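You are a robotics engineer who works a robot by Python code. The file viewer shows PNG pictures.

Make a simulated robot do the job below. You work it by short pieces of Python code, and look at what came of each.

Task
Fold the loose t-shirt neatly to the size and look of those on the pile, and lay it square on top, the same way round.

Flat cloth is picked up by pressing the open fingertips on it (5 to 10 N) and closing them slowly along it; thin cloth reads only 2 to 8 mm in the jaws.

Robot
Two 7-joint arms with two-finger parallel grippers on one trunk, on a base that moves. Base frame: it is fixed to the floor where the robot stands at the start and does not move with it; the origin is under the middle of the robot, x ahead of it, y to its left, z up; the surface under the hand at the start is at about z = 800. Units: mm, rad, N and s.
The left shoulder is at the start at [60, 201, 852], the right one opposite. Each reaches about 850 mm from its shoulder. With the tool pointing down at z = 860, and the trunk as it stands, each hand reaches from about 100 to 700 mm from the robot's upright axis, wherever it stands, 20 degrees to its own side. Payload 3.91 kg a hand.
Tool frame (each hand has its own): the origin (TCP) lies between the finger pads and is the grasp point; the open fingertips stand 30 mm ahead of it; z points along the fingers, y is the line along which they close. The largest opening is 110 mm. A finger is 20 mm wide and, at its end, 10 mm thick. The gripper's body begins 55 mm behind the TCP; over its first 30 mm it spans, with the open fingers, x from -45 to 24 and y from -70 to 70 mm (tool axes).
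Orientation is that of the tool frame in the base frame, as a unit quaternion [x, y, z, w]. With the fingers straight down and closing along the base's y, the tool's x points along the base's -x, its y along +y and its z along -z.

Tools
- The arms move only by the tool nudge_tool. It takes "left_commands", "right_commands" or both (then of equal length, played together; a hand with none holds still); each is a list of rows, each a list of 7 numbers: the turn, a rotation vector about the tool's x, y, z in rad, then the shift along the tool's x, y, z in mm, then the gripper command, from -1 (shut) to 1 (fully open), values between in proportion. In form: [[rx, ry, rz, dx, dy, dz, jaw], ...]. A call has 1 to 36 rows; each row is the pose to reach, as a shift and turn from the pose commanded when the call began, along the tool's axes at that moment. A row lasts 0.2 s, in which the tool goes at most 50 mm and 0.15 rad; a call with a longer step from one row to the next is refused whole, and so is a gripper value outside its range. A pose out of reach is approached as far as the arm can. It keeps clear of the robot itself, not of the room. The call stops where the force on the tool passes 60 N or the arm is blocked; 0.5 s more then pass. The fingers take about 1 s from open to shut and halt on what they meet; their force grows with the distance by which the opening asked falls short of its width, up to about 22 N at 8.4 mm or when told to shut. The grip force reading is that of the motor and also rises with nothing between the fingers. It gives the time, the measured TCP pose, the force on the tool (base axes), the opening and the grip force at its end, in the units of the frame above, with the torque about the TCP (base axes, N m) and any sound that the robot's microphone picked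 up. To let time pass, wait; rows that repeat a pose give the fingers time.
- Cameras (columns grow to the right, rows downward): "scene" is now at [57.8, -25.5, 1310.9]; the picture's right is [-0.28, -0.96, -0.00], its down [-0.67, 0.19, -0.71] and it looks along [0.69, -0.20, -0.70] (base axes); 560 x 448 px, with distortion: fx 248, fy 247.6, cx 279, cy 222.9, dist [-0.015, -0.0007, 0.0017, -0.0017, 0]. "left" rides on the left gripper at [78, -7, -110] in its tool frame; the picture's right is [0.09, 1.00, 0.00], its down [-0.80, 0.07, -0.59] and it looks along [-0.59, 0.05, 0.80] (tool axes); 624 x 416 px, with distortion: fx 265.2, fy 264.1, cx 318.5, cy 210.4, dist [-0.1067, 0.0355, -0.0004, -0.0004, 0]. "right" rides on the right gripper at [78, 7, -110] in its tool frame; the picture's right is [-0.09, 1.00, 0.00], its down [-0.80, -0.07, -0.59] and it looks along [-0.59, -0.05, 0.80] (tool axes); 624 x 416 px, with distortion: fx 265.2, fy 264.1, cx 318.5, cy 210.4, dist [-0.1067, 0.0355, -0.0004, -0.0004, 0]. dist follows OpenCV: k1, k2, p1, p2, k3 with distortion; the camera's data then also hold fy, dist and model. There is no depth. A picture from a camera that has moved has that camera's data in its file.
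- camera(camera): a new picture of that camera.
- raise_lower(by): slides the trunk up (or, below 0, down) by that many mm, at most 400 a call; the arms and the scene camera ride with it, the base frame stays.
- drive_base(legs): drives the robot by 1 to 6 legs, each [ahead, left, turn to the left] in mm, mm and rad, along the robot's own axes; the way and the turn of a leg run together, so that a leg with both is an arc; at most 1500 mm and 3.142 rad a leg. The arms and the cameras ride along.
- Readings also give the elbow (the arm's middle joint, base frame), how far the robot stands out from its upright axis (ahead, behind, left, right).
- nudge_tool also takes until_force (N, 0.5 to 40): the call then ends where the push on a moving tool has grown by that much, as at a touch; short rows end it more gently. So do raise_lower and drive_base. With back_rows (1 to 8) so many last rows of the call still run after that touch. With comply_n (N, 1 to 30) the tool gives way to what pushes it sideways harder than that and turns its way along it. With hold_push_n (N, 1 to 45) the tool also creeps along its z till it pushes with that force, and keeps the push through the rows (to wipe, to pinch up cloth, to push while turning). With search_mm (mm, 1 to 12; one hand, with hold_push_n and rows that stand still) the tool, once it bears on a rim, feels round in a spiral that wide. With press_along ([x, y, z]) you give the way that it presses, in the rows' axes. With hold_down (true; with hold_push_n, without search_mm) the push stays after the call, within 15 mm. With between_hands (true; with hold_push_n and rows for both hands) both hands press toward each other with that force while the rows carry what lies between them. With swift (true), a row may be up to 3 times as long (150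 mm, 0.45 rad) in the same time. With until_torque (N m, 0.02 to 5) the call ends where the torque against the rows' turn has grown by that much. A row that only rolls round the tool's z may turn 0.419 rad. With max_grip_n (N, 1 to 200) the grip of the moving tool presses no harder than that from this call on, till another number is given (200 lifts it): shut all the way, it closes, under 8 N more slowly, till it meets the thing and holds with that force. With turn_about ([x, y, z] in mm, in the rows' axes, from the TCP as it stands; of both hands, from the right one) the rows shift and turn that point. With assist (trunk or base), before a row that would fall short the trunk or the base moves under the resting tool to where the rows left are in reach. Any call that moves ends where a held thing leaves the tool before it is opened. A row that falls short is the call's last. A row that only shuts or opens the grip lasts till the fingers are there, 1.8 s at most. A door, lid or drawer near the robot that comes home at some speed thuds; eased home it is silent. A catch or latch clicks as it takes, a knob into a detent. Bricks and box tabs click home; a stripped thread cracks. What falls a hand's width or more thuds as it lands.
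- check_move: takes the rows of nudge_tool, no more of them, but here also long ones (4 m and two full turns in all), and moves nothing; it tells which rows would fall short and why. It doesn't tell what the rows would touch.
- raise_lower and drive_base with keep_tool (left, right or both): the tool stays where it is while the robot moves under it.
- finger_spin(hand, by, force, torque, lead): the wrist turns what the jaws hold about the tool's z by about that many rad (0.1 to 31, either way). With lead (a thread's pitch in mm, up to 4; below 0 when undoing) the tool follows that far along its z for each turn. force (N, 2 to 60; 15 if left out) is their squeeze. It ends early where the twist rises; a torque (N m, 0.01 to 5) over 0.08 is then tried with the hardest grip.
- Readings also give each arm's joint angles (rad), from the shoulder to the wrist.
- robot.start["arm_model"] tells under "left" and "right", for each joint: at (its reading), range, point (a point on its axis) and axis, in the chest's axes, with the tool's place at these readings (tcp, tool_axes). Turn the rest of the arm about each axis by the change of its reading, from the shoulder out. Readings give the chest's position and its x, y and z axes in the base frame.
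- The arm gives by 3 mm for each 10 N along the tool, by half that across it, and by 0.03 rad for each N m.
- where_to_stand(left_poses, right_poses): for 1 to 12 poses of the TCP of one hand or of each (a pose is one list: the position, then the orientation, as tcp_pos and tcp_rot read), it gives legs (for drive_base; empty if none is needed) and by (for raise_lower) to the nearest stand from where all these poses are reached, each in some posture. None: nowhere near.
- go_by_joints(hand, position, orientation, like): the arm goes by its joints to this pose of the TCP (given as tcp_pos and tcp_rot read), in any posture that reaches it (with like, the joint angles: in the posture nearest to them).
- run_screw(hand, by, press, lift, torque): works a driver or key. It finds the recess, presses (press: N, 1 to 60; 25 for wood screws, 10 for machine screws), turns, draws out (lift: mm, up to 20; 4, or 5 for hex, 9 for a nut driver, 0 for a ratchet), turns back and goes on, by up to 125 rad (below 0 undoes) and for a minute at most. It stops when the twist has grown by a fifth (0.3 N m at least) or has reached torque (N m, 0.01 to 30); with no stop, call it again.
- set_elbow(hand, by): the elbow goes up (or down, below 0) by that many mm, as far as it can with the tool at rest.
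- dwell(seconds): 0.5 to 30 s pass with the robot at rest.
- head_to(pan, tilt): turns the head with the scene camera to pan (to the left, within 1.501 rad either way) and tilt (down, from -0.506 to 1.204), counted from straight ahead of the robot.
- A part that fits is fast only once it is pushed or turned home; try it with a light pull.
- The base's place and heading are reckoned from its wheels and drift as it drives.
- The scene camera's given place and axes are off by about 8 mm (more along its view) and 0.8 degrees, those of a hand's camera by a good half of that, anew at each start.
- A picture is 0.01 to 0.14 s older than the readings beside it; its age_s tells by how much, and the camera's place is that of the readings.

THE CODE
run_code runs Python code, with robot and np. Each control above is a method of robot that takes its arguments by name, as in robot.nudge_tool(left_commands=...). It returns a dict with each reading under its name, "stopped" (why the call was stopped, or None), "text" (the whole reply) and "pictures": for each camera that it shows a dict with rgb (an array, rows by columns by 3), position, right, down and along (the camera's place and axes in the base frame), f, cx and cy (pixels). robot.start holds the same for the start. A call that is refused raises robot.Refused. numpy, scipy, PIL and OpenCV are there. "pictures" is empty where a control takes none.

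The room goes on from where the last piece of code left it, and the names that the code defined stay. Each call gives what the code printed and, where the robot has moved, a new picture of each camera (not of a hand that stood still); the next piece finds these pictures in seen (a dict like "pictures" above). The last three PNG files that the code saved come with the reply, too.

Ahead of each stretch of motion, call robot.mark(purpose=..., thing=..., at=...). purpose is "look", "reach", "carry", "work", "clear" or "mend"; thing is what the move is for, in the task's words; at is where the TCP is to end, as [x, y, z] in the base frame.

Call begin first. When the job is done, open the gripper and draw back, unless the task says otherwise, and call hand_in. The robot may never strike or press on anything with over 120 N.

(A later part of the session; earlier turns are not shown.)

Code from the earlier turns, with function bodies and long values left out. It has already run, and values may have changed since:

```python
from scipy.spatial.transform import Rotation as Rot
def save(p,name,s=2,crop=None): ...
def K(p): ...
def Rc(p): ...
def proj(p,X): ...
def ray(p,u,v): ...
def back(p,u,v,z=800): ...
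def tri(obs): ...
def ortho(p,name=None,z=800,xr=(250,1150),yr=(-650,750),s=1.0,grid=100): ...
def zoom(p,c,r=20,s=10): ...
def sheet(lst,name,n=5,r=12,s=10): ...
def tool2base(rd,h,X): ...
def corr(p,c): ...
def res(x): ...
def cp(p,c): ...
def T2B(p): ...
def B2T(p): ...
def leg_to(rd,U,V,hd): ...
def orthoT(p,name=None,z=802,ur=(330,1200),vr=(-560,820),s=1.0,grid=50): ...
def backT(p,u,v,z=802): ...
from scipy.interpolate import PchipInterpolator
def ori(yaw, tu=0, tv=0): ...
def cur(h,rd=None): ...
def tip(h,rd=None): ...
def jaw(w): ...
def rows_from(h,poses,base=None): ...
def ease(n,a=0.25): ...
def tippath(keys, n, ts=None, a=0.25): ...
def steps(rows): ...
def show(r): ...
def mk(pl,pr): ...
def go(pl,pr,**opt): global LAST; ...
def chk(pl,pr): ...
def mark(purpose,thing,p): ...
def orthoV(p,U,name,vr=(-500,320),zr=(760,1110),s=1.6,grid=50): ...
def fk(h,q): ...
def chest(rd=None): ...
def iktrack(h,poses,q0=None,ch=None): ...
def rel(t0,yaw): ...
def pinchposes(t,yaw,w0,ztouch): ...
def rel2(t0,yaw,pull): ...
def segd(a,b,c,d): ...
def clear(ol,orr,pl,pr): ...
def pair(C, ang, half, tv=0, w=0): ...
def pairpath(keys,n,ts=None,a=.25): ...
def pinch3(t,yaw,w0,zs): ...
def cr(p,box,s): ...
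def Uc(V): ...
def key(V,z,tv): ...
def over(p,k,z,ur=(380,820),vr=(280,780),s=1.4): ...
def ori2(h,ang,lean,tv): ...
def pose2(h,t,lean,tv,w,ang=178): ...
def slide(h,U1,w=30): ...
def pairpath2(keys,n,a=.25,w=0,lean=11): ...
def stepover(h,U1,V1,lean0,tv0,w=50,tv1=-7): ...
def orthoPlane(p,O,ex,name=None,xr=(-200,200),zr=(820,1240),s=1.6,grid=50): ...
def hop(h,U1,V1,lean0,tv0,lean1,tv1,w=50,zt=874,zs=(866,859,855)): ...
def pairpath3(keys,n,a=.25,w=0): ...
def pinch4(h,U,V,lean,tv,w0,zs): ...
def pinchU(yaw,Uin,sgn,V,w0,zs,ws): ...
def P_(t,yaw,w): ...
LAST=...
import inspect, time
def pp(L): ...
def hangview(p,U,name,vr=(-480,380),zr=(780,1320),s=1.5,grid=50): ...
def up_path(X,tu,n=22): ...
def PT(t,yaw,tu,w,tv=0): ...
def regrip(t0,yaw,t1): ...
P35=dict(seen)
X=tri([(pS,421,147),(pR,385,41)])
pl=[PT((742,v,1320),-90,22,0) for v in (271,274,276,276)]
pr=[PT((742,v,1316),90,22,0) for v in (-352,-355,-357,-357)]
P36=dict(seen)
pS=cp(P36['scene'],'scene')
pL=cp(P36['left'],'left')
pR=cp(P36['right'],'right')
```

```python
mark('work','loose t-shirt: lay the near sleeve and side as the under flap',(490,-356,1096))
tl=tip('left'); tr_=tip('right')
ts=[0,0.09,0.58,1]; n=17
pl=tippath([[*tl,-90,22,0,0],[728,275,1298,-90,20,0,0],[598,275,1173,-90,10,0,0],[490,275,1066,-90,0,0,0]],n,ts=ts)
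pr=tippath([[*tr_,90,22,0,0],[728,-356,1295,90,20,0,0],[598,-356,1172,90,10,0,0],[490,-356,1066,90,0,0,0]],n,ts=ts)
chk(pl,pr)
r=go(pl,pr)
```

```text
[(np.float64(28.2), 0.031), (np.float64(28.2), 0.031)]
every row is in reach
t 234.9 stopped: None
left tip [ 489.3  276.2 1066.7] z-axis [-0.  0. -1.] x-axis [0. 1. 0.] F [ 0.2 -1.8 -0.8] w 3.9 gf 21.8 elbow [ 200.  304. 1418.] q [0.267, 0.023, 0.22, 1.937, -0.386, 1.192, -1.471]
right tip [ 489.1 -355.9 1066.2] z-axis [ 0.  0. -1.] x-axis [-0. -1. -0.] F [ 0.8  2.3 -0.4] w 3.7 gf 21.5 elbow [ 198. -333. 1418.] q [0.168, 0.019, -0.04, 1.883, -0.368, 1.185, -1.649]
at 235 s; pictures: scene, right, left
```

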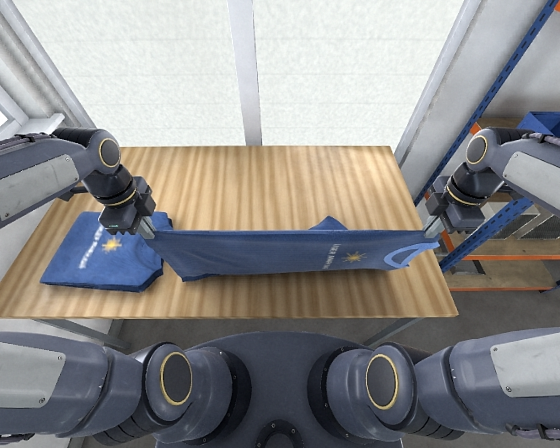

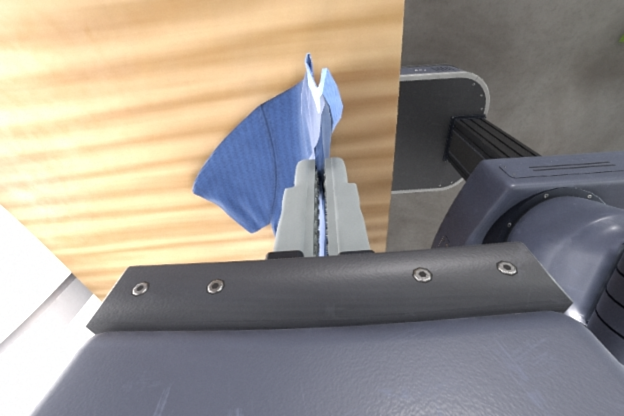

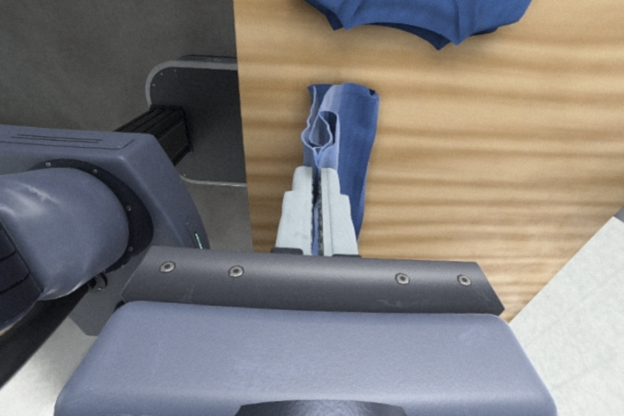

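```python
P37=dict(seen)
pS=cp(P37['scene'],'scene'); pL=cp(P37['left'],'left'); pR=cp(P37['right'],'right')
save(P37['left'],'l.png',6,crop=(270,60,410,260))
orthoT(pR,'r.png',z=803,ur=(420,780),vr=(-420,-50),s=2.5,grid=20)
save(P37['scene'],'s.png',4,crop=(130,200,450,300))
print(backT(pL,378,95,803),backT(pL,308,88,803),backT(pL,364,225,803))
```

```text
[581.  277.6 803. ] [477.7 278.1 803. ] [605.2  29.9 803. ]
at 235 s; pictures: l.png, r.png, s.png
```

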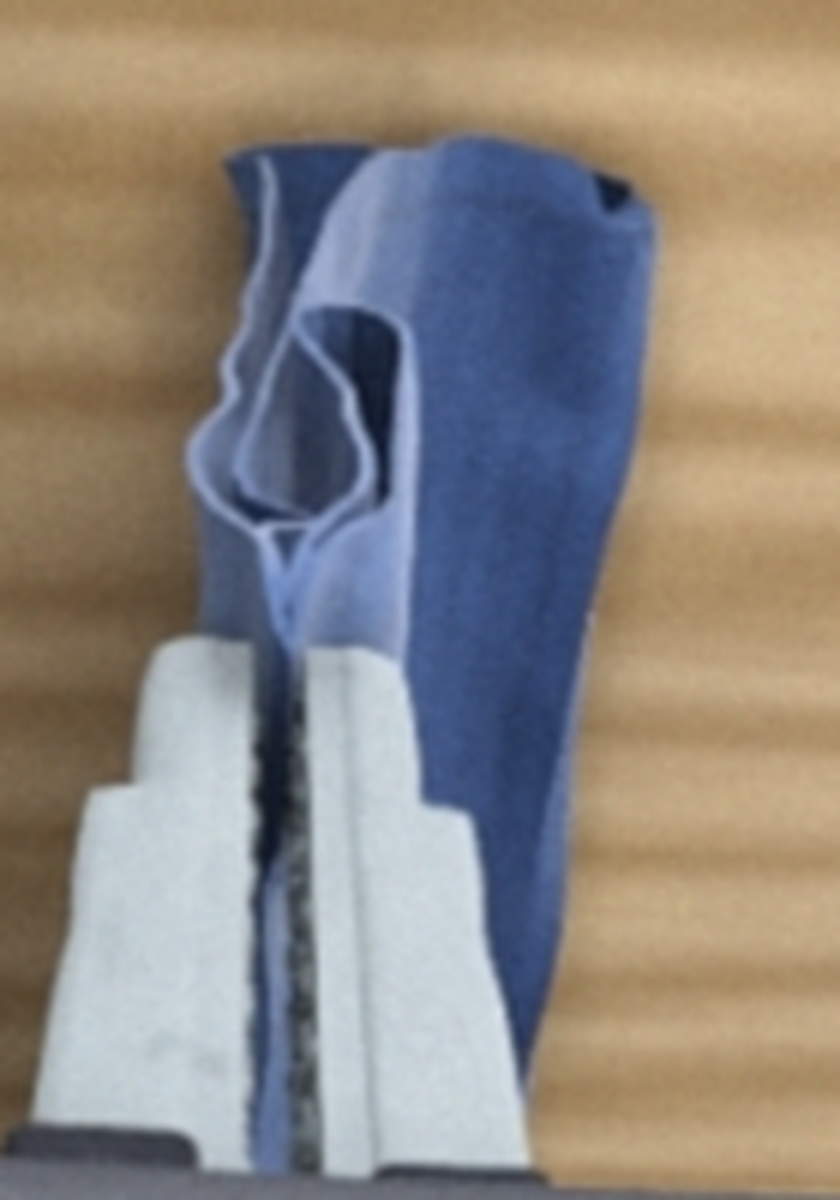

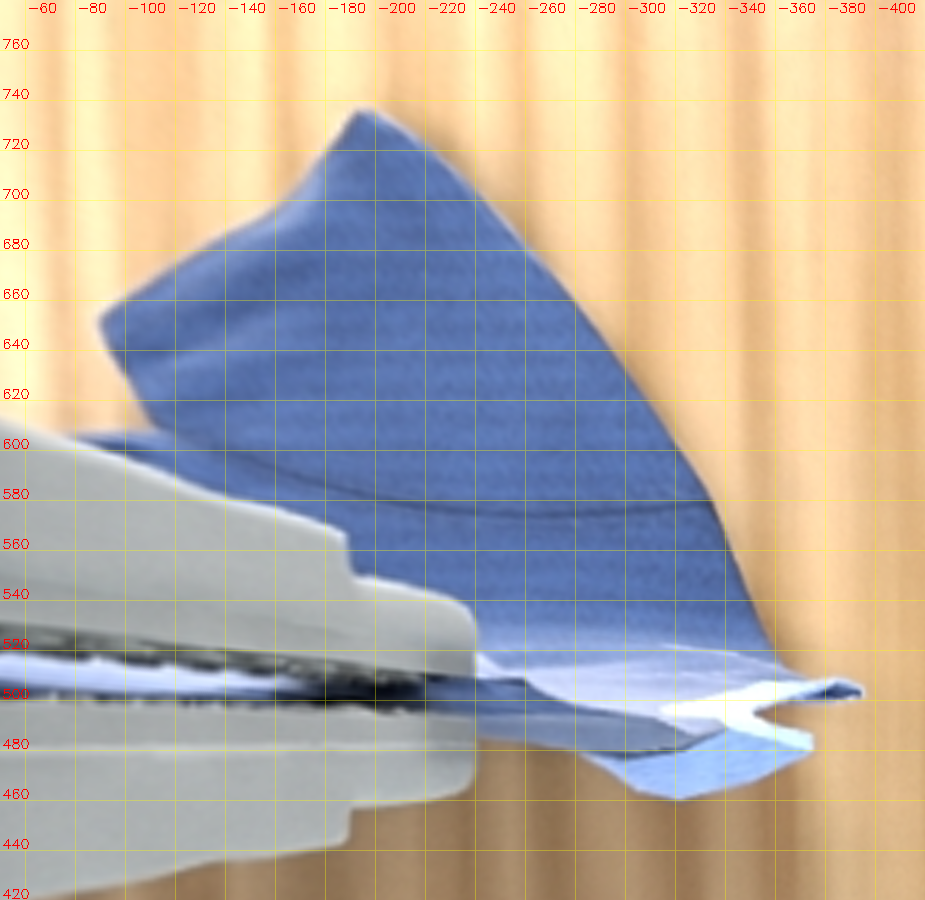

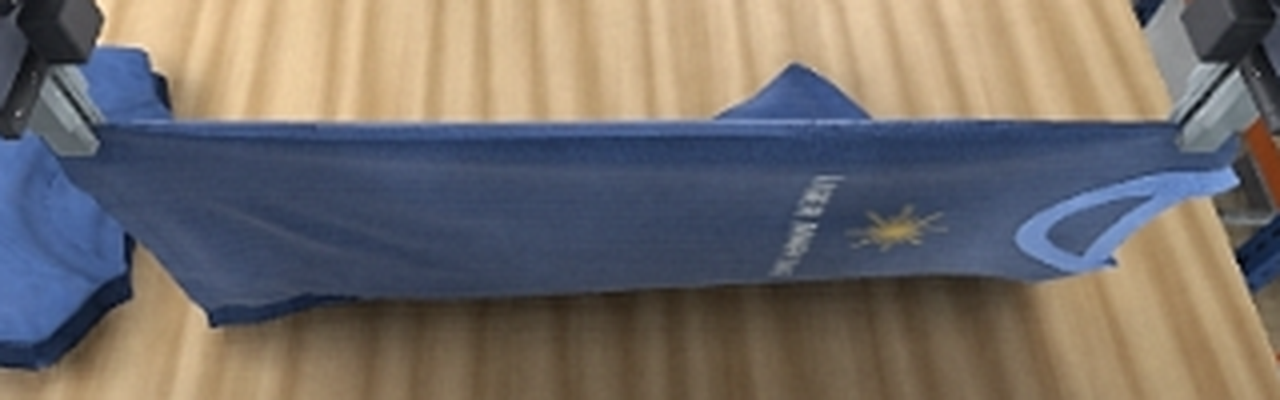

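```python
mark('work','loose t-shirt: lay the body over the near flap and tuck the far side under',(763,-350,843))
tl=tip('left'); tr_=tip('right')
ts=[0,0.14,0.5,0.9,1]; n=17
pl=tippath([[*tl,-90,0,0,0],[516,275,1043,-90,-2,0,0],[610,274,945,-90,-7,0,0],[710,271,837,-90,-12,0,0],[733,269,815,-90,-12,0,0]],n,ts=ts)
pr=tippath([[*tr_,90,0,0,0],[533,-356,1052,90,-2,0,0],[634,-355,947,90,-7,0,0],[734,-352,837,90,-12,0,0],[757,-350,815,90,-12,0,0]],n,ts=ts)
chk(pl,pr)
r=go(pl,pr)
```

```text
[(np.float64(30.5), 0.021), (np.float64(33.0), 0.021)]
every row is in reach
t 239.1 stopped: None
left tip [732.5 270.2 814.9] z-axis [-0.2 -0.  -1. ] x-axis [-0.  1. -0.] F [-0.3 -0.5  0.4] w 3.9 gf 22.0 elbow [ 500.  295. 1188.] q [0.232, 1.213, 0.175, 0.838, -0.557, 1.307, -1.487]
right tip [ 756.  -350.1  813.7] z-axis [-0.2 -0.  -1. ] x-axis [ 0. -1.  0.] F [-0.1  0.9  0.1] w 3.7 gf 22.2 elbow [ 511. -313. 1153.] q [0.223, 1.326, -0.035, 0.532, -0.356, 1.424, -1.689]
at 239 s; pictures: scene, right, left
```

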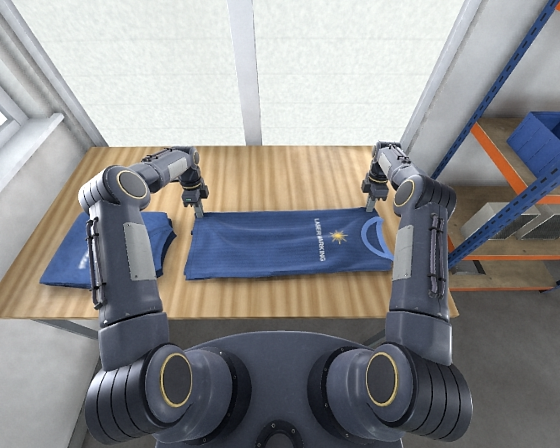

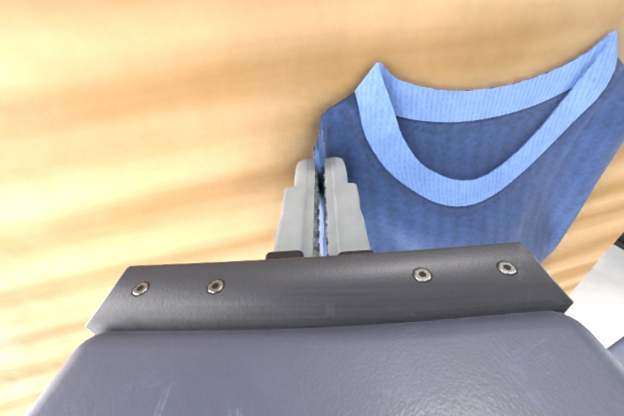

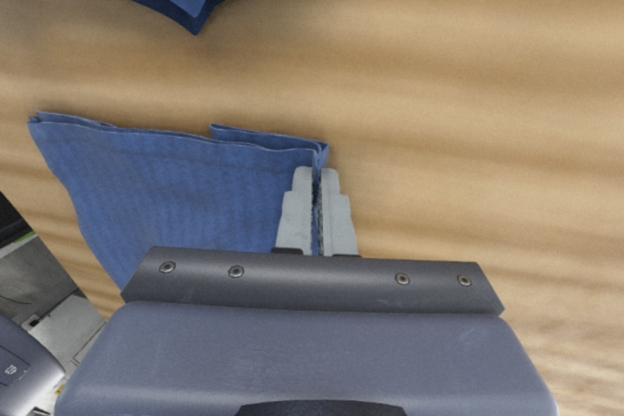

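```python
P38=dict(seen)
pS=cp(P38['scene'],'scene'); pL=cp(P38['left'],'left'); pR=cp(P38['right'],'right')
orthoT(pS,'o.png',z=808,ur=(420,820),vr=(-450,380),s=1.6,grid=25)
orthoT(pL,'l.png',z=808,ur=(420,800),vr=(60,340),s=2.5,grid=20)
orthoT(pR,'r.png',z=808,ur=(440,820),vr=(-440,-160),s=2.5,grid=20)
```

```text
at 239 s; pictures: o.png, l.png, r.png
```

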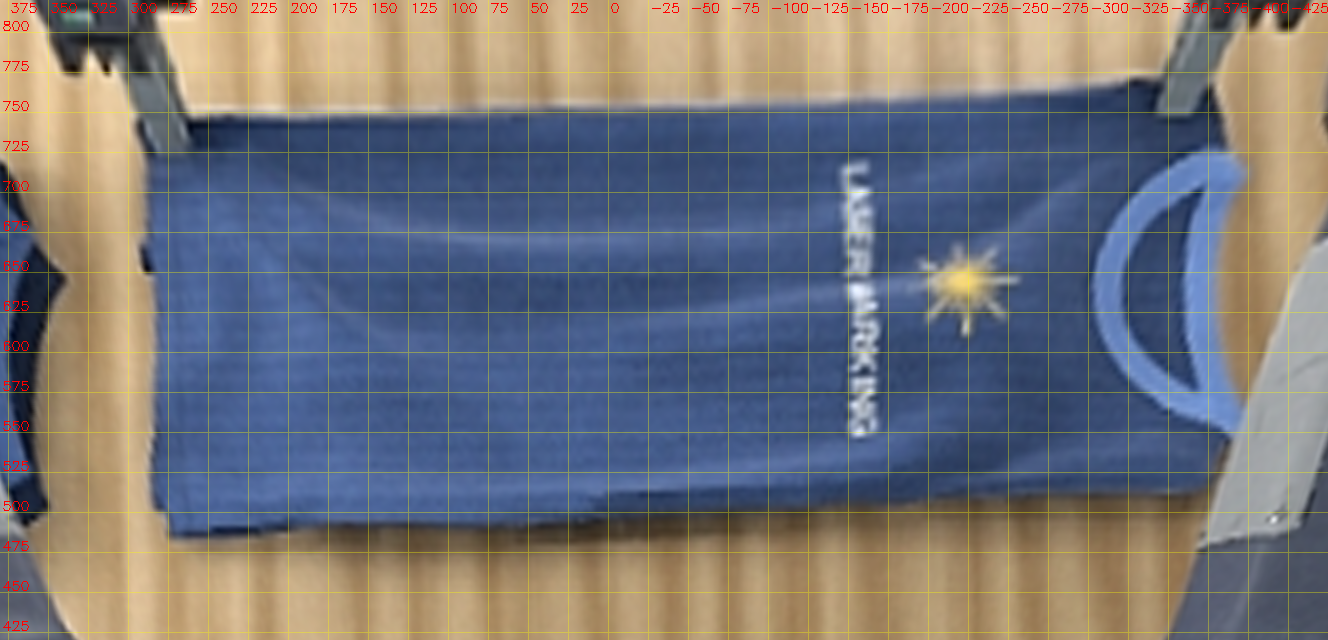

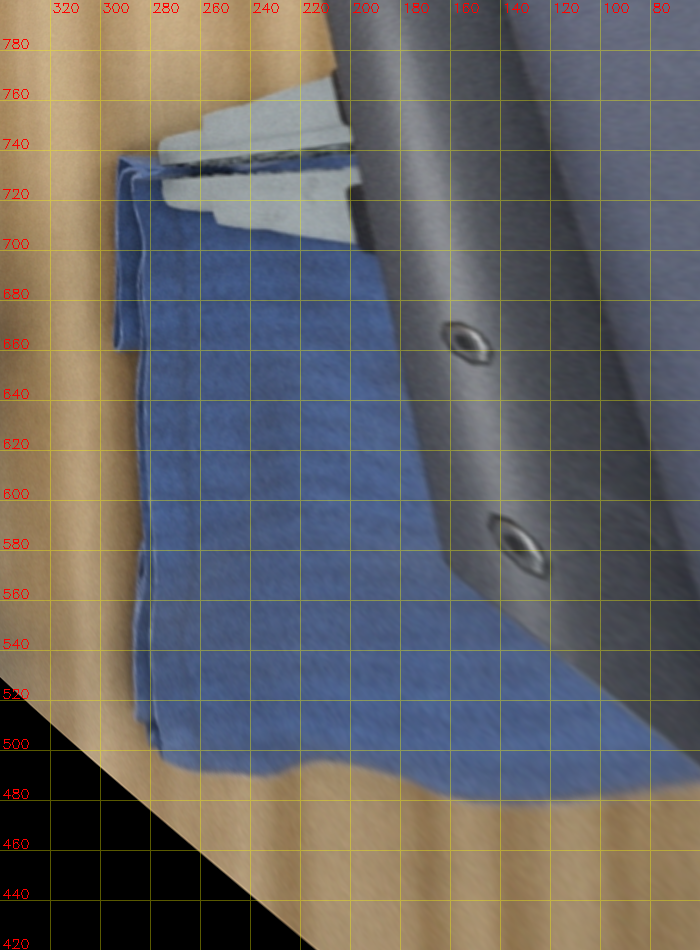

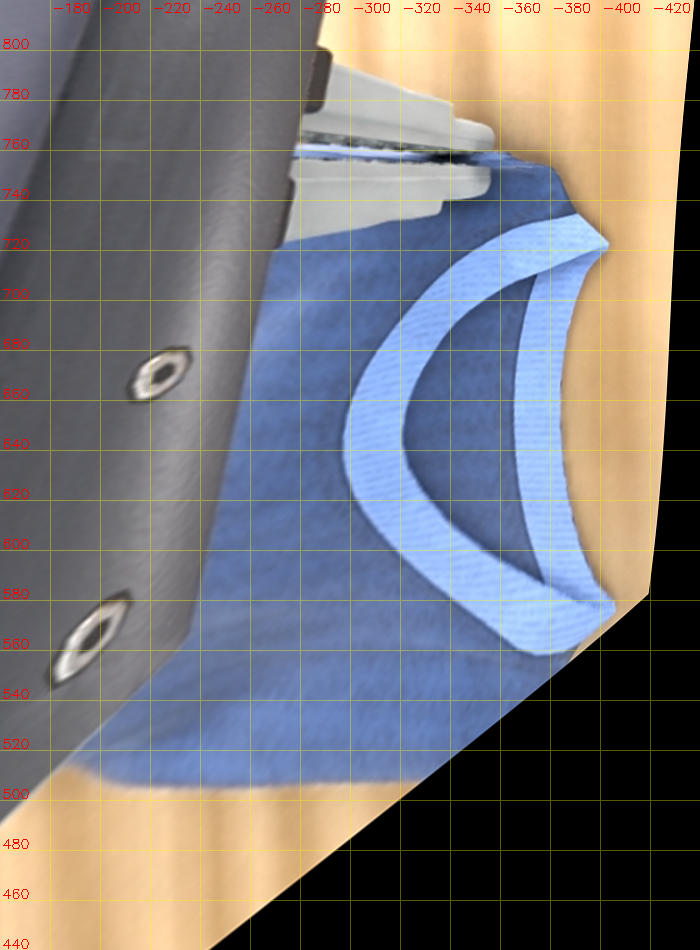

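```python
for h in ['left','right']:
    print(h,np.round(ori2(h,182,10,0).as_matrix().T,2).tolist())
def basepose(rd=None):
    rd=rd or LAST
    k=[k for k in rd if k.startswith('robot')][0]
    x,y,hd=rd[k]; t=B2T(np.array([x,y,0.])); return t[0],t[1],np.degrees(hd)+8.1
print(basepose(), [k for k in LAST if k not in('text','pictures')])
def asif(P,stand):
    U0,V0,h0=basepose(); Rz=Rot.from_euler('z',h0-stand[2],degrees=True)
    return [(Rz.apply(p-[stand[0],stand[1],0])+[U0,V0,0],Rz*R,w) for p,R,w in P]
tl=tip('left'); tr_=tip('right')
upL=[PT(tl+[15,0,60],-90,-12,40)]; upR=[PT(tr_+[15,0,60],90,-12,40)]
for stand in [(130,-180,45),(130,-120,45),(130,-240,45),(130,-180,55),(130,-15,0),(130,-100,30)]:
    for lean in (0,5,10):
        L=[pose2('left',np.array([553,-45,z]),lean,0,70,182) for z in (930,805)]
        R_=[pose2('right',np.array([703,-39,z]),lean,0,70,182) for z in (930,805)]
        rr=robot.check_move(**mk(upL+asif(L,stand),upR+asif(R_,stand)))
        print(stand,lean,rr['text'][:330].replace('\n',' | '))
```

```text
left [[-0.98, -0.03, -0.17], [-0.03, 1.0, 0.0], [0.17, 0.01, -0.98]]
right [[0.98, 0.03, -0.17], [0.03, -1.0, 0.0], [-0.17, -0.01, -0.98]]
(np.float64(131.97938714582187), np.float64(-17.47831137762632), np.float64(0.13588664768155567)) ['stopped', 'time', 'left_tcp_pos', 'left_tcp_rot', 'left_wrist_force', 'left_wrist_torque', 'left_grip_width', 'left_gripper_force', 'left_joint angles', 'left_elbow', 'right_tcp_pos', 'right_tcp_rot', 'right_wrist_force', 'right_wrist_torque', 'right_grip_width', 'right_gripper_force', 'right_joint angles', 'right_elbow', "left joints allow a turn about the tool's z of", "right joints allow a turn about the tool's z of", 'trunk travel left (down, up)', 'robot x, y, heading', 'stands out', 'chest position',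 'chest axes', 'head pan, tilt']
(130, -180, 45) 0 every row is in reach
(130, -180, 45) 5 every row is in reach
(130, -180, 45) 10 every row is in reach
(130, -120, 45) 0 every row is in reach
(130, -120, 45) 5 every row is in reach
(130, -120, 45) 10 every row is in reach
(130, -240, 45) 0 every row is in reach
(130, -240, 45) 5 every row is in reach
(130, -240, 45) 10 every row is in reach
(130, -180, 55) 0 every row is in reach
(130, -180, 55) 5 every row is in reach
(130, -180, 55) 10 every row is in reach
(130, -15, 0) 0 every row is in reach
(130, -15, 0) 5 every row is in reach
(130, -15, 0) 10 every row is in reach
(130, -100, 30) 0 every row is in reach
(130, -100, 30) 5 every row is in reach
(130, -100, 30) 10 every row is in reach
at 239 s; pictures: scene
```

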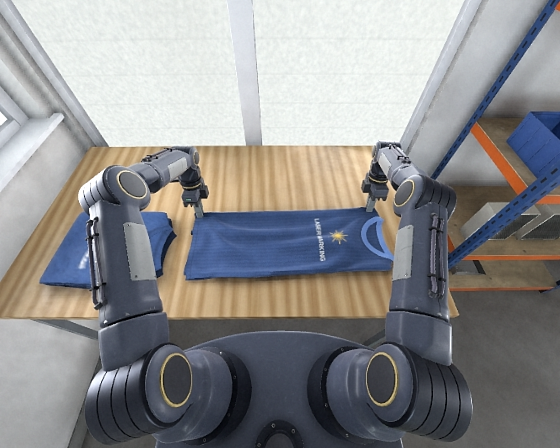

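```python
for sep in (150,120,100,80,40):
    L=[pose2('left',np.array([628-sep/2,-45,z]),0,0,70,182) for z in (930,805)]
    R_=[pose2('right',np.array([628+sep/2,-39,z]),0,0,70,182) for z in (930,805)]
    rr=robot.check_move(**mk(upL+L,upR+R_))
    print(sep,rr['text'][:400].replace('\n',' | '))
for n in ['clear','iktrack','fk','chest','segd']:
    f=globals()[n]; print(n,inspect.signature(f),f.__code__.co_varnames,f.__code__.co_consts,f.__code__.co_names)
```

```text
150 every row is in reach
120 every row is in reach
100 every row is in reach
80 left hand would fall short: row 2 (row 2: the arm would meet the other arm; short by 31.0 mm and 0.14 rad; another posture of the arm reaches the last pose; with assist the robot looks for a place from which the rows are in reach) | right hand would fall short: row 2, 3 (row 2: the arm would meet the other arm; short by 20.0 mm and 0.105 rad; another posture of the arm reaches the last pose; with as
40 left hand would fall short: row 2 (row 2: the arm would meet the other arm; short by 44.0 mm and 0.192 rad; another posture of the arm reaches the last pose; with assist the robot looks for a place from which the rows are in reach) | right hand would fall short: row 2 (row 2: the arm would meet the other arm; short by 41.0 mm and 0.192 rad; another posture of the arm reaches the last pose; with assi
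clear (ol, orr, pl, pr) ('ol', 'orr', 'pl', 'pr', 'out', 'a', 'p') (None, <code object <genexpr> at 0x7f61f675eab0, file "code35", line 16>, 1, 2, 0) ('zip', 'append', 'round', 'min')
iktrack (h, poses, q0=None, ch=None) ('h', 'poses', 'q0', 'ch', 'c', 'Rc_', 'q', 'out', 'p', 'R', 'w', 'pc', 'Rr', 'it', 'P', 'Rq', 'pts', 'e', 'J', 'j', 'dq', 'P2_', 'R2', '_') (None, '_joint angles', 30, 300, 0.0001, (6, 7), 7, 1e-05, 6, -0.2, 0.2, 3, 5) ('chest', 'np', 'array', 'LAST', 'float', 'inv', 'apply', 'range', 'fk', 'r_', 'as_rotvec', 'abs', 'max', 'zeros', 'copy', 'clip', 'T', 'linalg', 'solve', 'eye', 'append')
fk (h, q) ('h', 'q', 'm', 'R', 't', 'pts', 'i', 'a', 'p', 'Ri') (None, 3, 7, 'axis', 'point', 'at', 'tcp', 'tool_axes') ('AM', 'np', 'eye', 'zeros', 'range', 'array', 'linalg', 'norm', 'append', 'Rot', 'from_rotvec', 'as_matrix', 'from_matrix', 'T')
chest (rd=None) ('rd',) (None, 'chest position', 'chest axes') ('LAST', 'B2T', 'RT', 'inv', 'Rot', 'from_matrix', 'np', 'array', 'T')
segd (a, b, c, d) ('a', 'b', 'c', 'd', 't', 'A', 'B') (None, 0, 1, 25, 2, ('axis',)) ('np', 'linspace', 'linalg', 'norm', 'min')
at 239 s; pictures: scene
```

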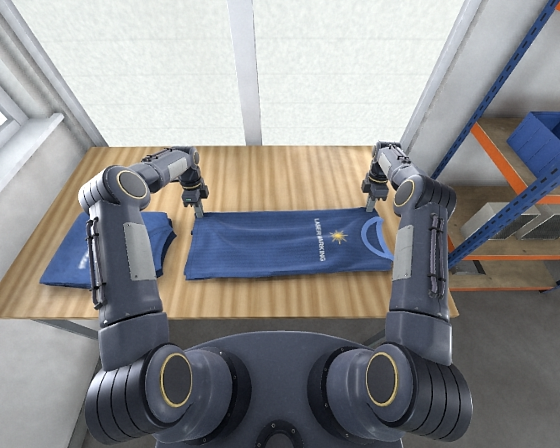

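```python
tl=tip('left'); tr_=tip('right')
def release(t0,yaw,dv):
    seq=[(1,-2,0),(3,-4,10),(7,-4,20),(12,-3,29),(15,0,34),(18,10,37),(19,28,42),(15,52,48),(8,76,54),(2,90,58)]
    out=[]
    for i,(du,dz,w) in enumerate(seq):
        f=max(0,(i-6)/3)
        out.append(PT(t0+[du,dv*f,dz],yaw+12*f,-12+4*f,w))
    return out
pl=release(np.array([733,268,815.]),-90,-22); pr=release(np.array([757,-349,815.]),90,22)
chk(pl,pr)
mark('clear','loose t-shirt: let go of the far fold',(763,-327,935))
r=go(pl,pr)
```

```text
[(np.float64(26.4), 0.074), (np.float64(26.4), 0.074)]
every row is in reach
t 241.6 stopped: None
left tip [735.5 245.9 904.6] z-axis [-0.1  0.  -1. ] x-axis [-0.2  1.   0. ] F [ 0.3  0.2 -0.3] w 57.8 gf 0.0 elbow [ 477.  286. 1253.] q [0.145, 1.021, 0.159, 0.955, -0.506, 1.337, -1.229]
right tip [ 759.2 -327.1  905.2] z-axis [-0.1 -0.  -1. ] x-axis [ 0.2 -1.  -0. ] F [-0.1  0.3  0.3] w 58.2 gf 0.1 elbow [ 490. -311. 1230.] q [0.15, 1.101, -0.002, 0.724, -0.368, 1.417, -1.838]
at 242 s; pictures: scene, right, left
```

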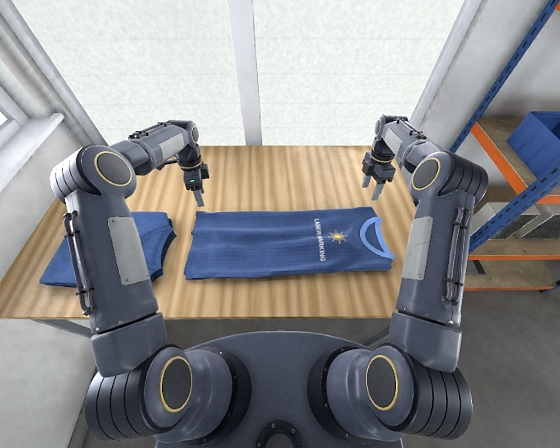

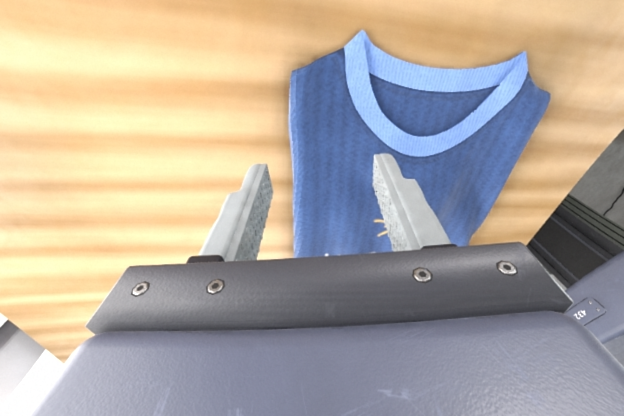

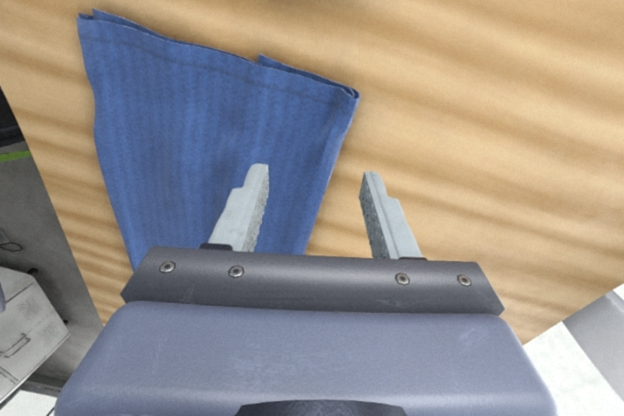

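```python
P39=dict(seen)
pS=cp(P39['scene'],'scene'); pL=cp(P39['left'],'left'); pR=cp(P39['right'],'right')
orthoT(pS,'o.png',z=808,ur=(420,820),vr=(-450,380),s=1.6,grid=25)
orthoT(pL,'l.png',z=808,ur=(420,800),vr=(-100,340),s=2.2,grid=20)
orthoT(pR,'r.png',z=808,ur=(440,820),vr=(-440,0),s=2.2,grid=20)
```

```text
at 242 s; pictures: o.png, l.png, r.png
```

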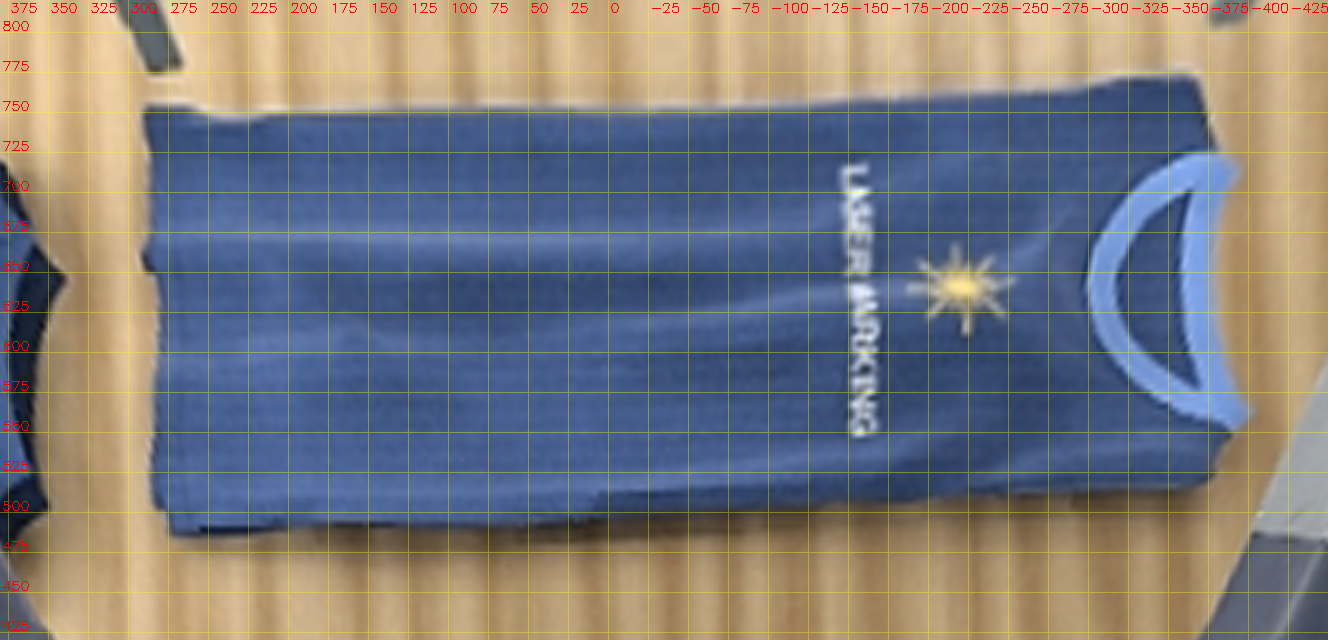

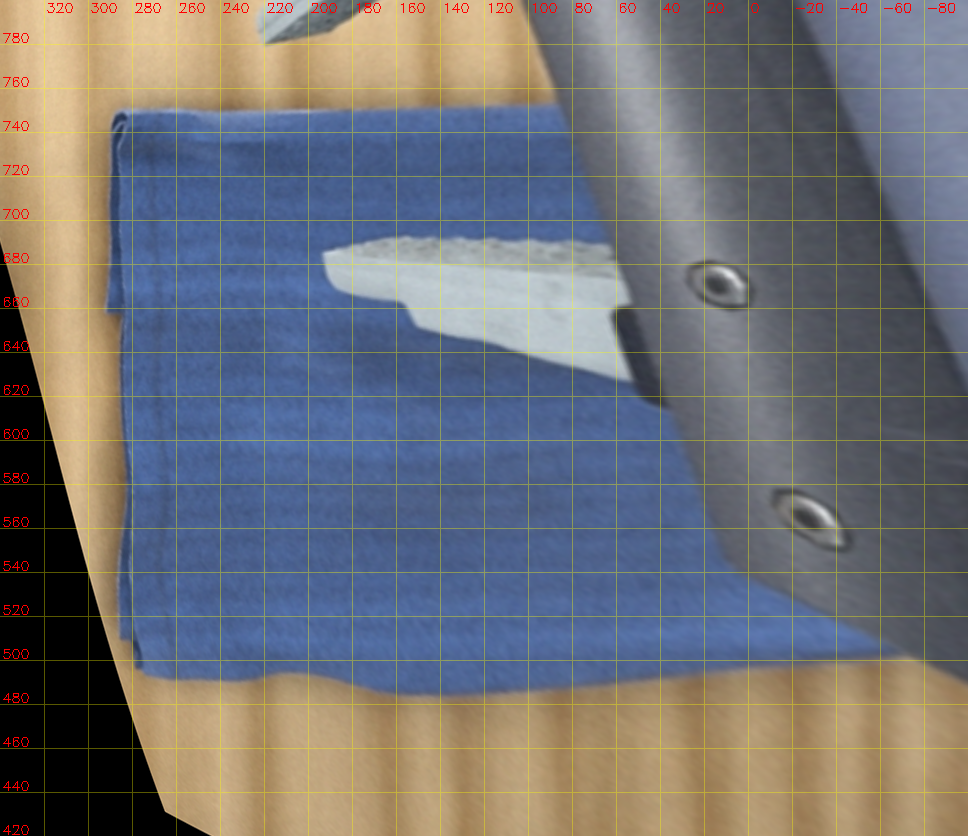

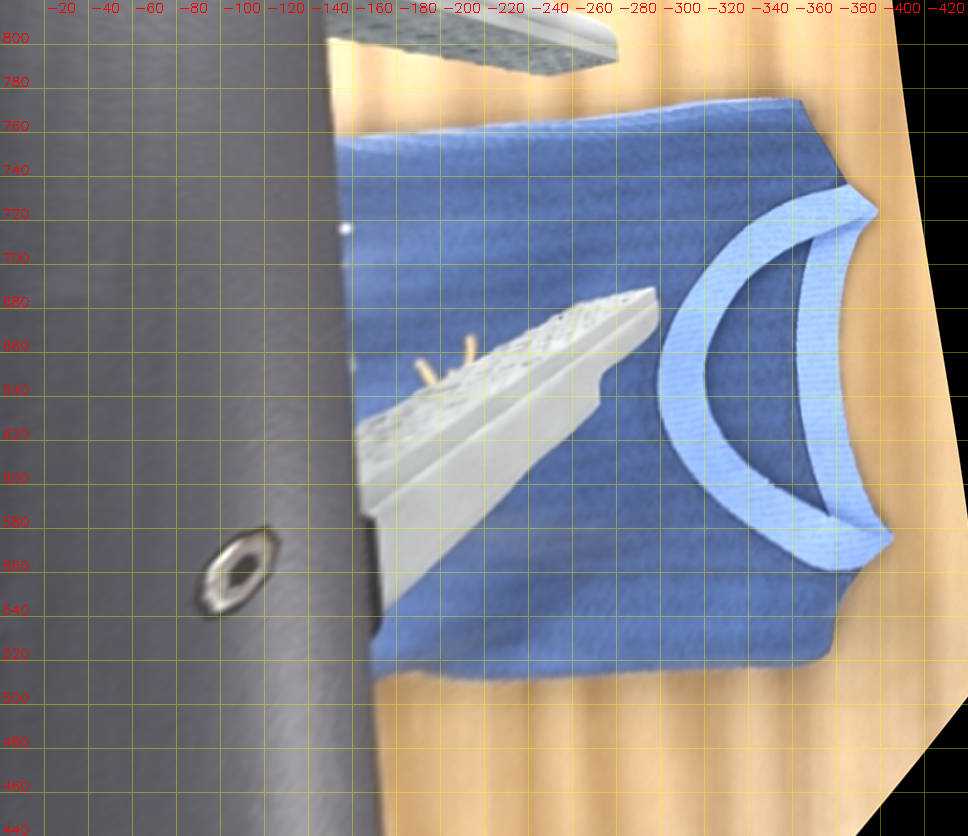

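```python
tl=tip('left'); tr_=tip('right')
ts=[0,0.45,0.78,1]; n=15
pl=tippath([[*tl,-78,-8,0,58],[625,85,905,-35,-3,0,66],[553,-38,868,0,0,0,70],[549,-45.2,813,2.4,0,0,70]],n,ts=ts)
pr=tippath([[*tr_,102,-8,0,58],[730,-170,905,145,-3,0,66],[704,-45,868,180,0,0,70],[703,-38.8,813,182.4,0,0,70]],n,ts=ts)
chk(pl,pr)
rr=robot.check_move(**mk(pl,pr))
# the lay-down on the pile, as if from the stand there
def laykeys(a,dU=0):
    K_=[(338,1156,0),(375,1137,-2),(420,1118,-4),(480,1086,-6),(555,1012,-9),(622,928,-11),(682,855,-12)]
    L=[pose2('left',np.array([Uc(V)-a+dU,V+a*0.033,z]),0,tv,0,178) for V,z,tv in K_]
    R_=[pose2('right',np.array([Uc(V)+a+dU,V-a*0.033,z]),0,tv,0,178) for V,z,tv in K_]
    return L,R_
L,R_=laykeys(78)
print(np.round(L[-1][1].apply([0,0,1]),2))
print(robot.check_move(**mk(pl+asif(L,(130,336,45)),pr+asif(R_,(130,336,45))))['text'][:600])
```

```text
[(np.float64(47.0), 0.197), (np.float64(42.6), 0.197)]
every row is in reach
[-0.  -0.2 -1. ]
every row is in reach
at 242 s; pictures: scene
```

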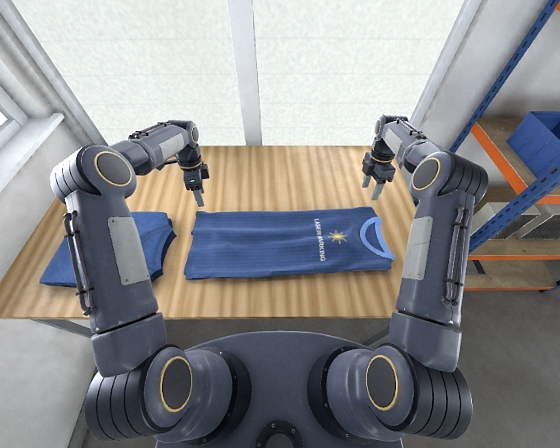

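```python
n=20; ts=[0,0.42,0.82,1]
pl=tippath([[*tl,-78,-8,0,58],[632,95,905,-38,-3,0,66],[552,-40,864,0,0,0,70],[549,-45.2,814,2.4,0,0,70]],n,ts=ts)
pr=tippath([[*tr_,102,-8,0,58],[731,-178,905,142,-3,0,66],[704,-43,864,180,0,0,70],[703,-38.8,814,182.4,0,0,70]],n,ts=ts)
st=[steps(v) for v in mk(pl,pr).values()]; print(st)
if max(s[1] for s in st)<0.149 and 'every row' in robot.check_move(**mk(pl,pr))['text']:
    mark('reach','loose t-shirt: half-fold line',(703,-39,836))
    r=go(pl,pr)
```

```text
[(np.float64(32.3), 0.132), (np.float64(28.5), 0.132)]
t 246.6 stopped: None
left tip [549.4 -46.4 813.6] z-axis [ 0.  0. -1.] x-axis [-1.  -0.1  0. ] F [-0.1 -0.  -0.1] w 68.8 gf 0.0 elbow [ 430.   73. 1313.] q [-0.642, 1.077, -0.169, 1.709, -0.281, 0.562, 0.846]
right tip [705.4 -37.8 815.7] z-axis [ 0.  0. -1.] x-axis [1. 0. 0.] F [0.2 0.3 0.1] w 69.7 gf 0.1 elbow [ 506. -205. 1227.] q [-0.169, 1.227, 0.223, 1.164, -0.684, 0.974, -2.468]
at 247 s; pictures: scene, right, left
```

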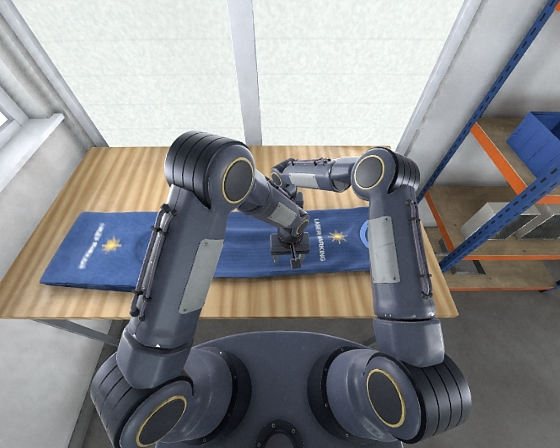

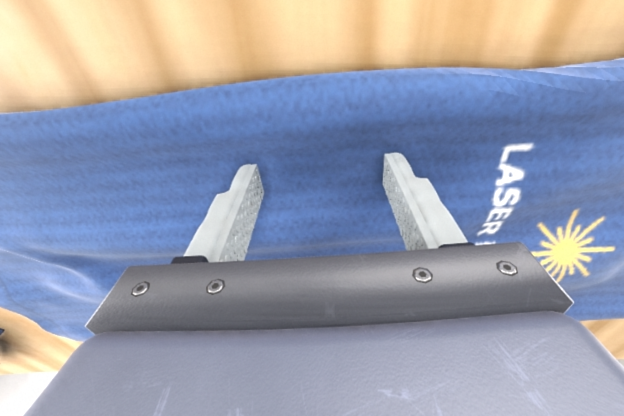

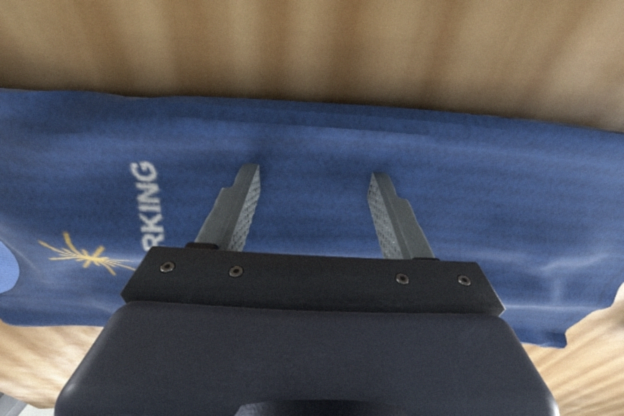

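```python
P40=dict(seen)
pL=cp(P40['left'],'left'); pR=cp(P40['right'],'right')
for z in (805,810): print('near edge',backT(pL,318,102,z),'far edge',backT(pR,318,74,z))
print(B2T(tri([(pL,92,257),(pR,566,249)])[0]))
```

```text
near edge [503.8 -50.2 805. ] far edge [756.8 -37.5 805. ]
near edge [502.6 -50.4 810. ] far edge [757.6 -37.5 810. ]
[ 636.9 -215.9  818.9]
at 247 s; pictures: none, as the robot has not moved
```

```python
mark('work','loose t-shirt: pinch the half-fold line',(706,-39,833))
r=go(pinch3((553,-45.2),2.4,70,[812,811,811]),pinch3((706,-38.8),182.4,70,[812,811,811]),hold_push_n=9)
```

```text
t 257.8 stopped: None
left tip [553.5 -45.5 804.7] z-axis [ 0. -0. -1.] x-axis [-1. -0. -0.] F [-0.2 -1.   8.9] w 8.0 gf 11.8 elbow [ 436.   72. 1306.] q [-0.628, 1.101, -0.171, 1.693, -0.284, 0.546, 0.834]
right tip [706.3 -38.8 804.1] z-axis [ 0.  0. -1.] x-axis [1. 0. 0.] F [0.6 0.1 9. ] w 8.0 gf 10.2 elbow [ 509. -205. 1219.] q [-0.159, 1.253, 0.222, 1.152, -0.691, 0.958, -2.48]
at 258 s; pictures: scene, right, left
```

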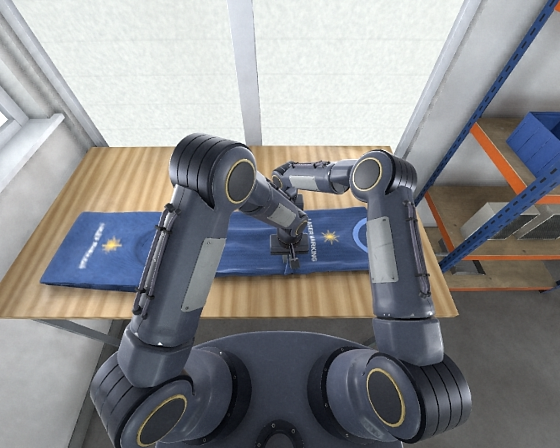

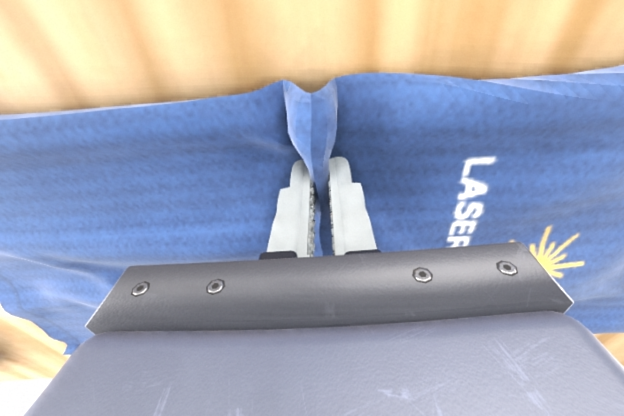

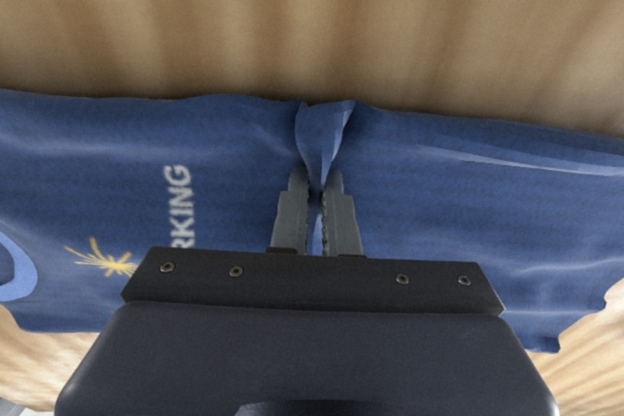

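```python
tl=tip('left'); tr_=tip('right')
def PP(U,V,z,ang,a,tv=0,lean=0,w=0):
    d=np.array([np.cos(np.radians(ang)),np.sin(np.radians(ang)),0])*a
    c=np.array([U,V,z],float)
    return pose2('left',c+d,lean,tv,w,ang),pose2('right',c-d,lean,tv,w,ang)
def PPpath(keys,n,ts,a=0.25):
    f=PchipInterpolator(ts,np.array(keys,float),axis=0)
    Q=[PP(*f(t)) for t in ease(n,a)]
    return [q[0] for q in Q],[q[1] for q in Q]
print(ease(5))
pl,pr=PPpath([[630,-42,805,182.4,76.5],[630,-42,860,182.4,77.5],[630,-42,1080,182.4,78],[620,-36,1165,181,78],[600,-20,1205,178,78]],20,[0,0.13,0.66,0.87,1])
chk(pl,pr)
if 'every row' in robot.check_move(**mk(pl,pr))['text']:
    mark('work','loose t-shirt: lift it by the half-fold line',(678,-23,1235))
    r=go(pl,pr)
```

```text
[0.1 0.4 0.6 0.9 1. ]
[(np.float64(27.0), 0.017), (np.float64(26.9), 0.017)]
left hand would fall short: row 15 (row 15: the arm would meet the other arm; short by 19.0 mm and 0.0 rad; another posture of the arm reaches the last pose; with assist the robot looks for a place from which the rows are in reach)
at 258 s; pictures: scene
```

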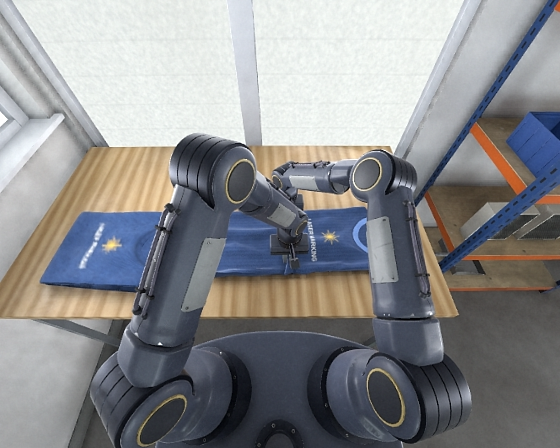

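```python
for lean in (3,5,8):
    pl,pr=PPpath([[630,-42,805,182.4,76.5,0,0],[630,-42,860,182.4,77.5,0,0.5],[630,-42,1080,182.4,78,0,lean],[620,-36,1165,181,78,0,lean],[600,-20,1205,178,78,0,lean]],20,[0,0.13,0.66,0.87,1])
    print(lean,robot.check_move(**mk(pl,pr))['text'][:200])
    # the turn of the base under the hands, as seen from the robot
    Ls=[];Rs=[]
    for hd in range(5,46,5):
        l,r_=PP(600,-20,1205,178,78,0,lean)
        U0,V0,h0=basepose()
        Ls+=asif([l],(U0,V0,hd)); Rs+=asif([r_],(U0,V0,hd))
    print('  turn',robot.check_move(**mk(pl+Ls,pr+Rs))['text'][:200])
```

```text
3 every row is in reach
  turn every row is in reach
5 left hand would fall short: row 18 (row 18: the arm would meet the other arm; short by 13.0 mm and 0.017 rad; another posture of the arm reaches the last pose; with assist the robot looks for a place 
  turn left hand would fall short: row 18, 22 (row 18: the arm would meet the other arm; short by 13.0 mm and 0.017 rad; another posture of the arm reaches the last pose; with assist the robot looks for a pl
8 left hand would fall short: row 16, 17 (row 16: the arm would meet the other arm; short by 16.0 mm and 0.0 rad; another posture of the arm reaches the last pose; with assist the robot looks for a plac
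  turn left hand would fall short: row 16, 17 (row 16: the arm would meet the other arm; short by 16.0 mm and 0.0 rad; another posture of the arm reaches the last pose; with assist the robot looks for a plac
at 258 s; pictures: scene
```

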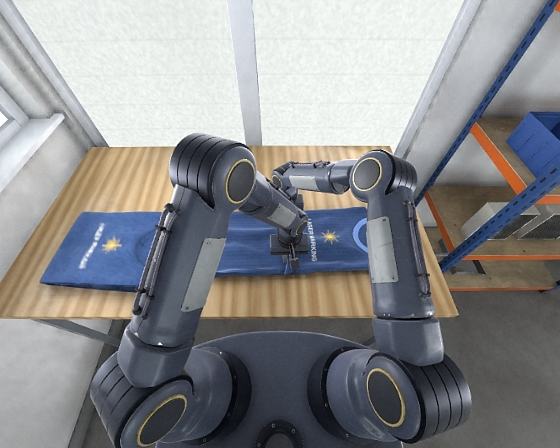

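```python
def test(keys,ts,n=20,turn=True):
    pl,pr=PPpath(keys,n,ts)
    t=robot.check_move(**mk(pl,pr))['text']
    ol=iktrack('left',pl); orr=iktrack('right',pr)
    try: c=clear(ol,orr,pl,pr)
    except Exception as e: c=str(e)
    return t[:120],c
ts=[0,0.13,0.66,0.87,1]
for ang,lean,V in [(178,3,-20),(178,0,-20),(170,0,-20),(165,0,-20),(160,0,-20),(170,3,-20),(178,0,-80),(170,0,-80),(178,0,30)]:
    keys=[[630,-42,805,182.4,76.5,0,0],[630,-42,860,182,77.5,0,0],[630,-42+(V+42)*.3,1080,182+(ang-182)*.6,78,0,lean],[620,-42+(V+42)*.7,1165,182+(ang-182)*.9,78,0,lean],[600,V,1205,ang,78,0,lean]]
    print(ang,lean,V,*test(keys,ts))
```

```text
178 3 -20 every row is in reach [116, 115, 114, 112, 110, 108, 106, 105, 104, 102, 101, 99, 97, 96, 94, 93, 92, 93, 94, 95]
178 0 -20 every row is in reach [116, 115, 114, 112, 109, 106, 103, 100, 97, 94, 91, 89, 88, 87, 86, 86, 86, 87, 88, 88]
170 0 -20 every row is in reach [116, 115, 114, 112, 110, 107, 104, 102, 100, 99, 98, 97, 97, 98, 99, 100, 101, 103, 103, 104]
165 0 -20 every row is in reach [116, 115, 114, 112, 110, 107, 105, 104, 103, 102, 102, 102, 103, 105, 107, 108, 110, 111, 112, 113]
160 0 -20 every row is in reach [116, 115, 114, 112, 110, 108, 106, 105, 105, 105, 106, 107, 109, 111, 114, 116, 118, 120, 121, 121]
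170 3 -20 every row is in reach [116, 115, 114, 112, 110, 108, 108, 108, 108, 108, 109, 109, 109, 109, 110, 110, 111, 112, 113, 114]
178 0 -80 left hand would fall short: row 16, 17 (row 16: the arm would meet the other arm; short by 7.0 mm and 0.0 rad; another p [116, 115, 114, 112, 109, 106, 103, 99, 96, 93, 89, 87, 84, 83, 81, 80, 79, 79, 80, 80]
170 0 -80 every row is in reach [116, 115, 114, 112, 110, 107, 104, 102, 100, 98, 96, 95, 94, 94, 94, 94, 94, 95, 95, 95]
178 0 30 every row is in reach [116, 115, 114, 112, 109, 106, 103, 100, 97, 95, 93, 91, 90, 90, 89, 89, 89, 90, 90, 90]
at 258 s; pictures: scene
```

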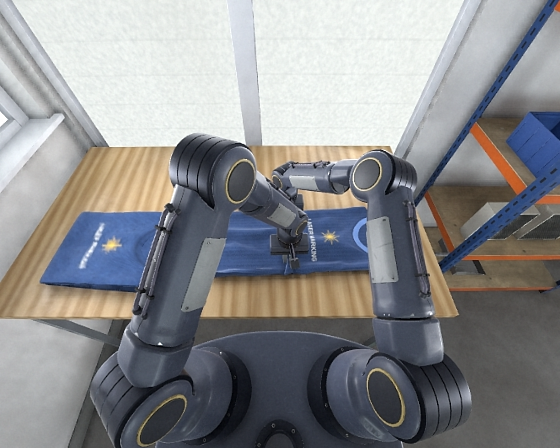

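```python
ang=166
keys=[[630,-42,805,182.4,76.5,0,0],[630,-42,860,182,77.5,0,0],[630,-36,1080,172.5,78,0,1],[622,-28,1165,167.5,78,0,1],[610,-20,1205,ang,78,0,1]]
pl,pr=PPpath(keys,20,ts)
t=robot.check_move(**mk(pl,pr))['text']; print(t[:200],[steps(v) for v in mk(pl,pr).values()])
if 'every row' in t:
    mark('work','loose t-shirt: lift it by the half-fold line',(686,-39,1235))
    r=go(pl,pr)
```

```text
every row is in reach [(np.float64(27.2), 0.029), (np.float64(26.9), 0.029)]
t 262.7 stopped: None
left tip [ 535.3   -1.7 1201.2] z-axis [ 0.  0. -1.] x-axis [-1.   0.2 -0. ] F [ 0.4 -0.  -1.1] w 7.5 gf 10.7 elbow [ 295.  203. 1423.] q [-0.745, 0.428, -0.047, 1.328, -0.257, 1.607, 0.478]
right tip [ 688.   -37.4 1201.6] z-axis [-0. -0. -1.] x-axis [ 1.  -0.2 -0. ] F [ 0.   0.5 -0.4] w 7.4 gf 8.8 elbow [ 434. -180. 1335.] q [-0.443, 0.913, 0.283, 0.522, -0.524, 1.929, -2.389]
at 263 s; pictures: scene, right, left
```

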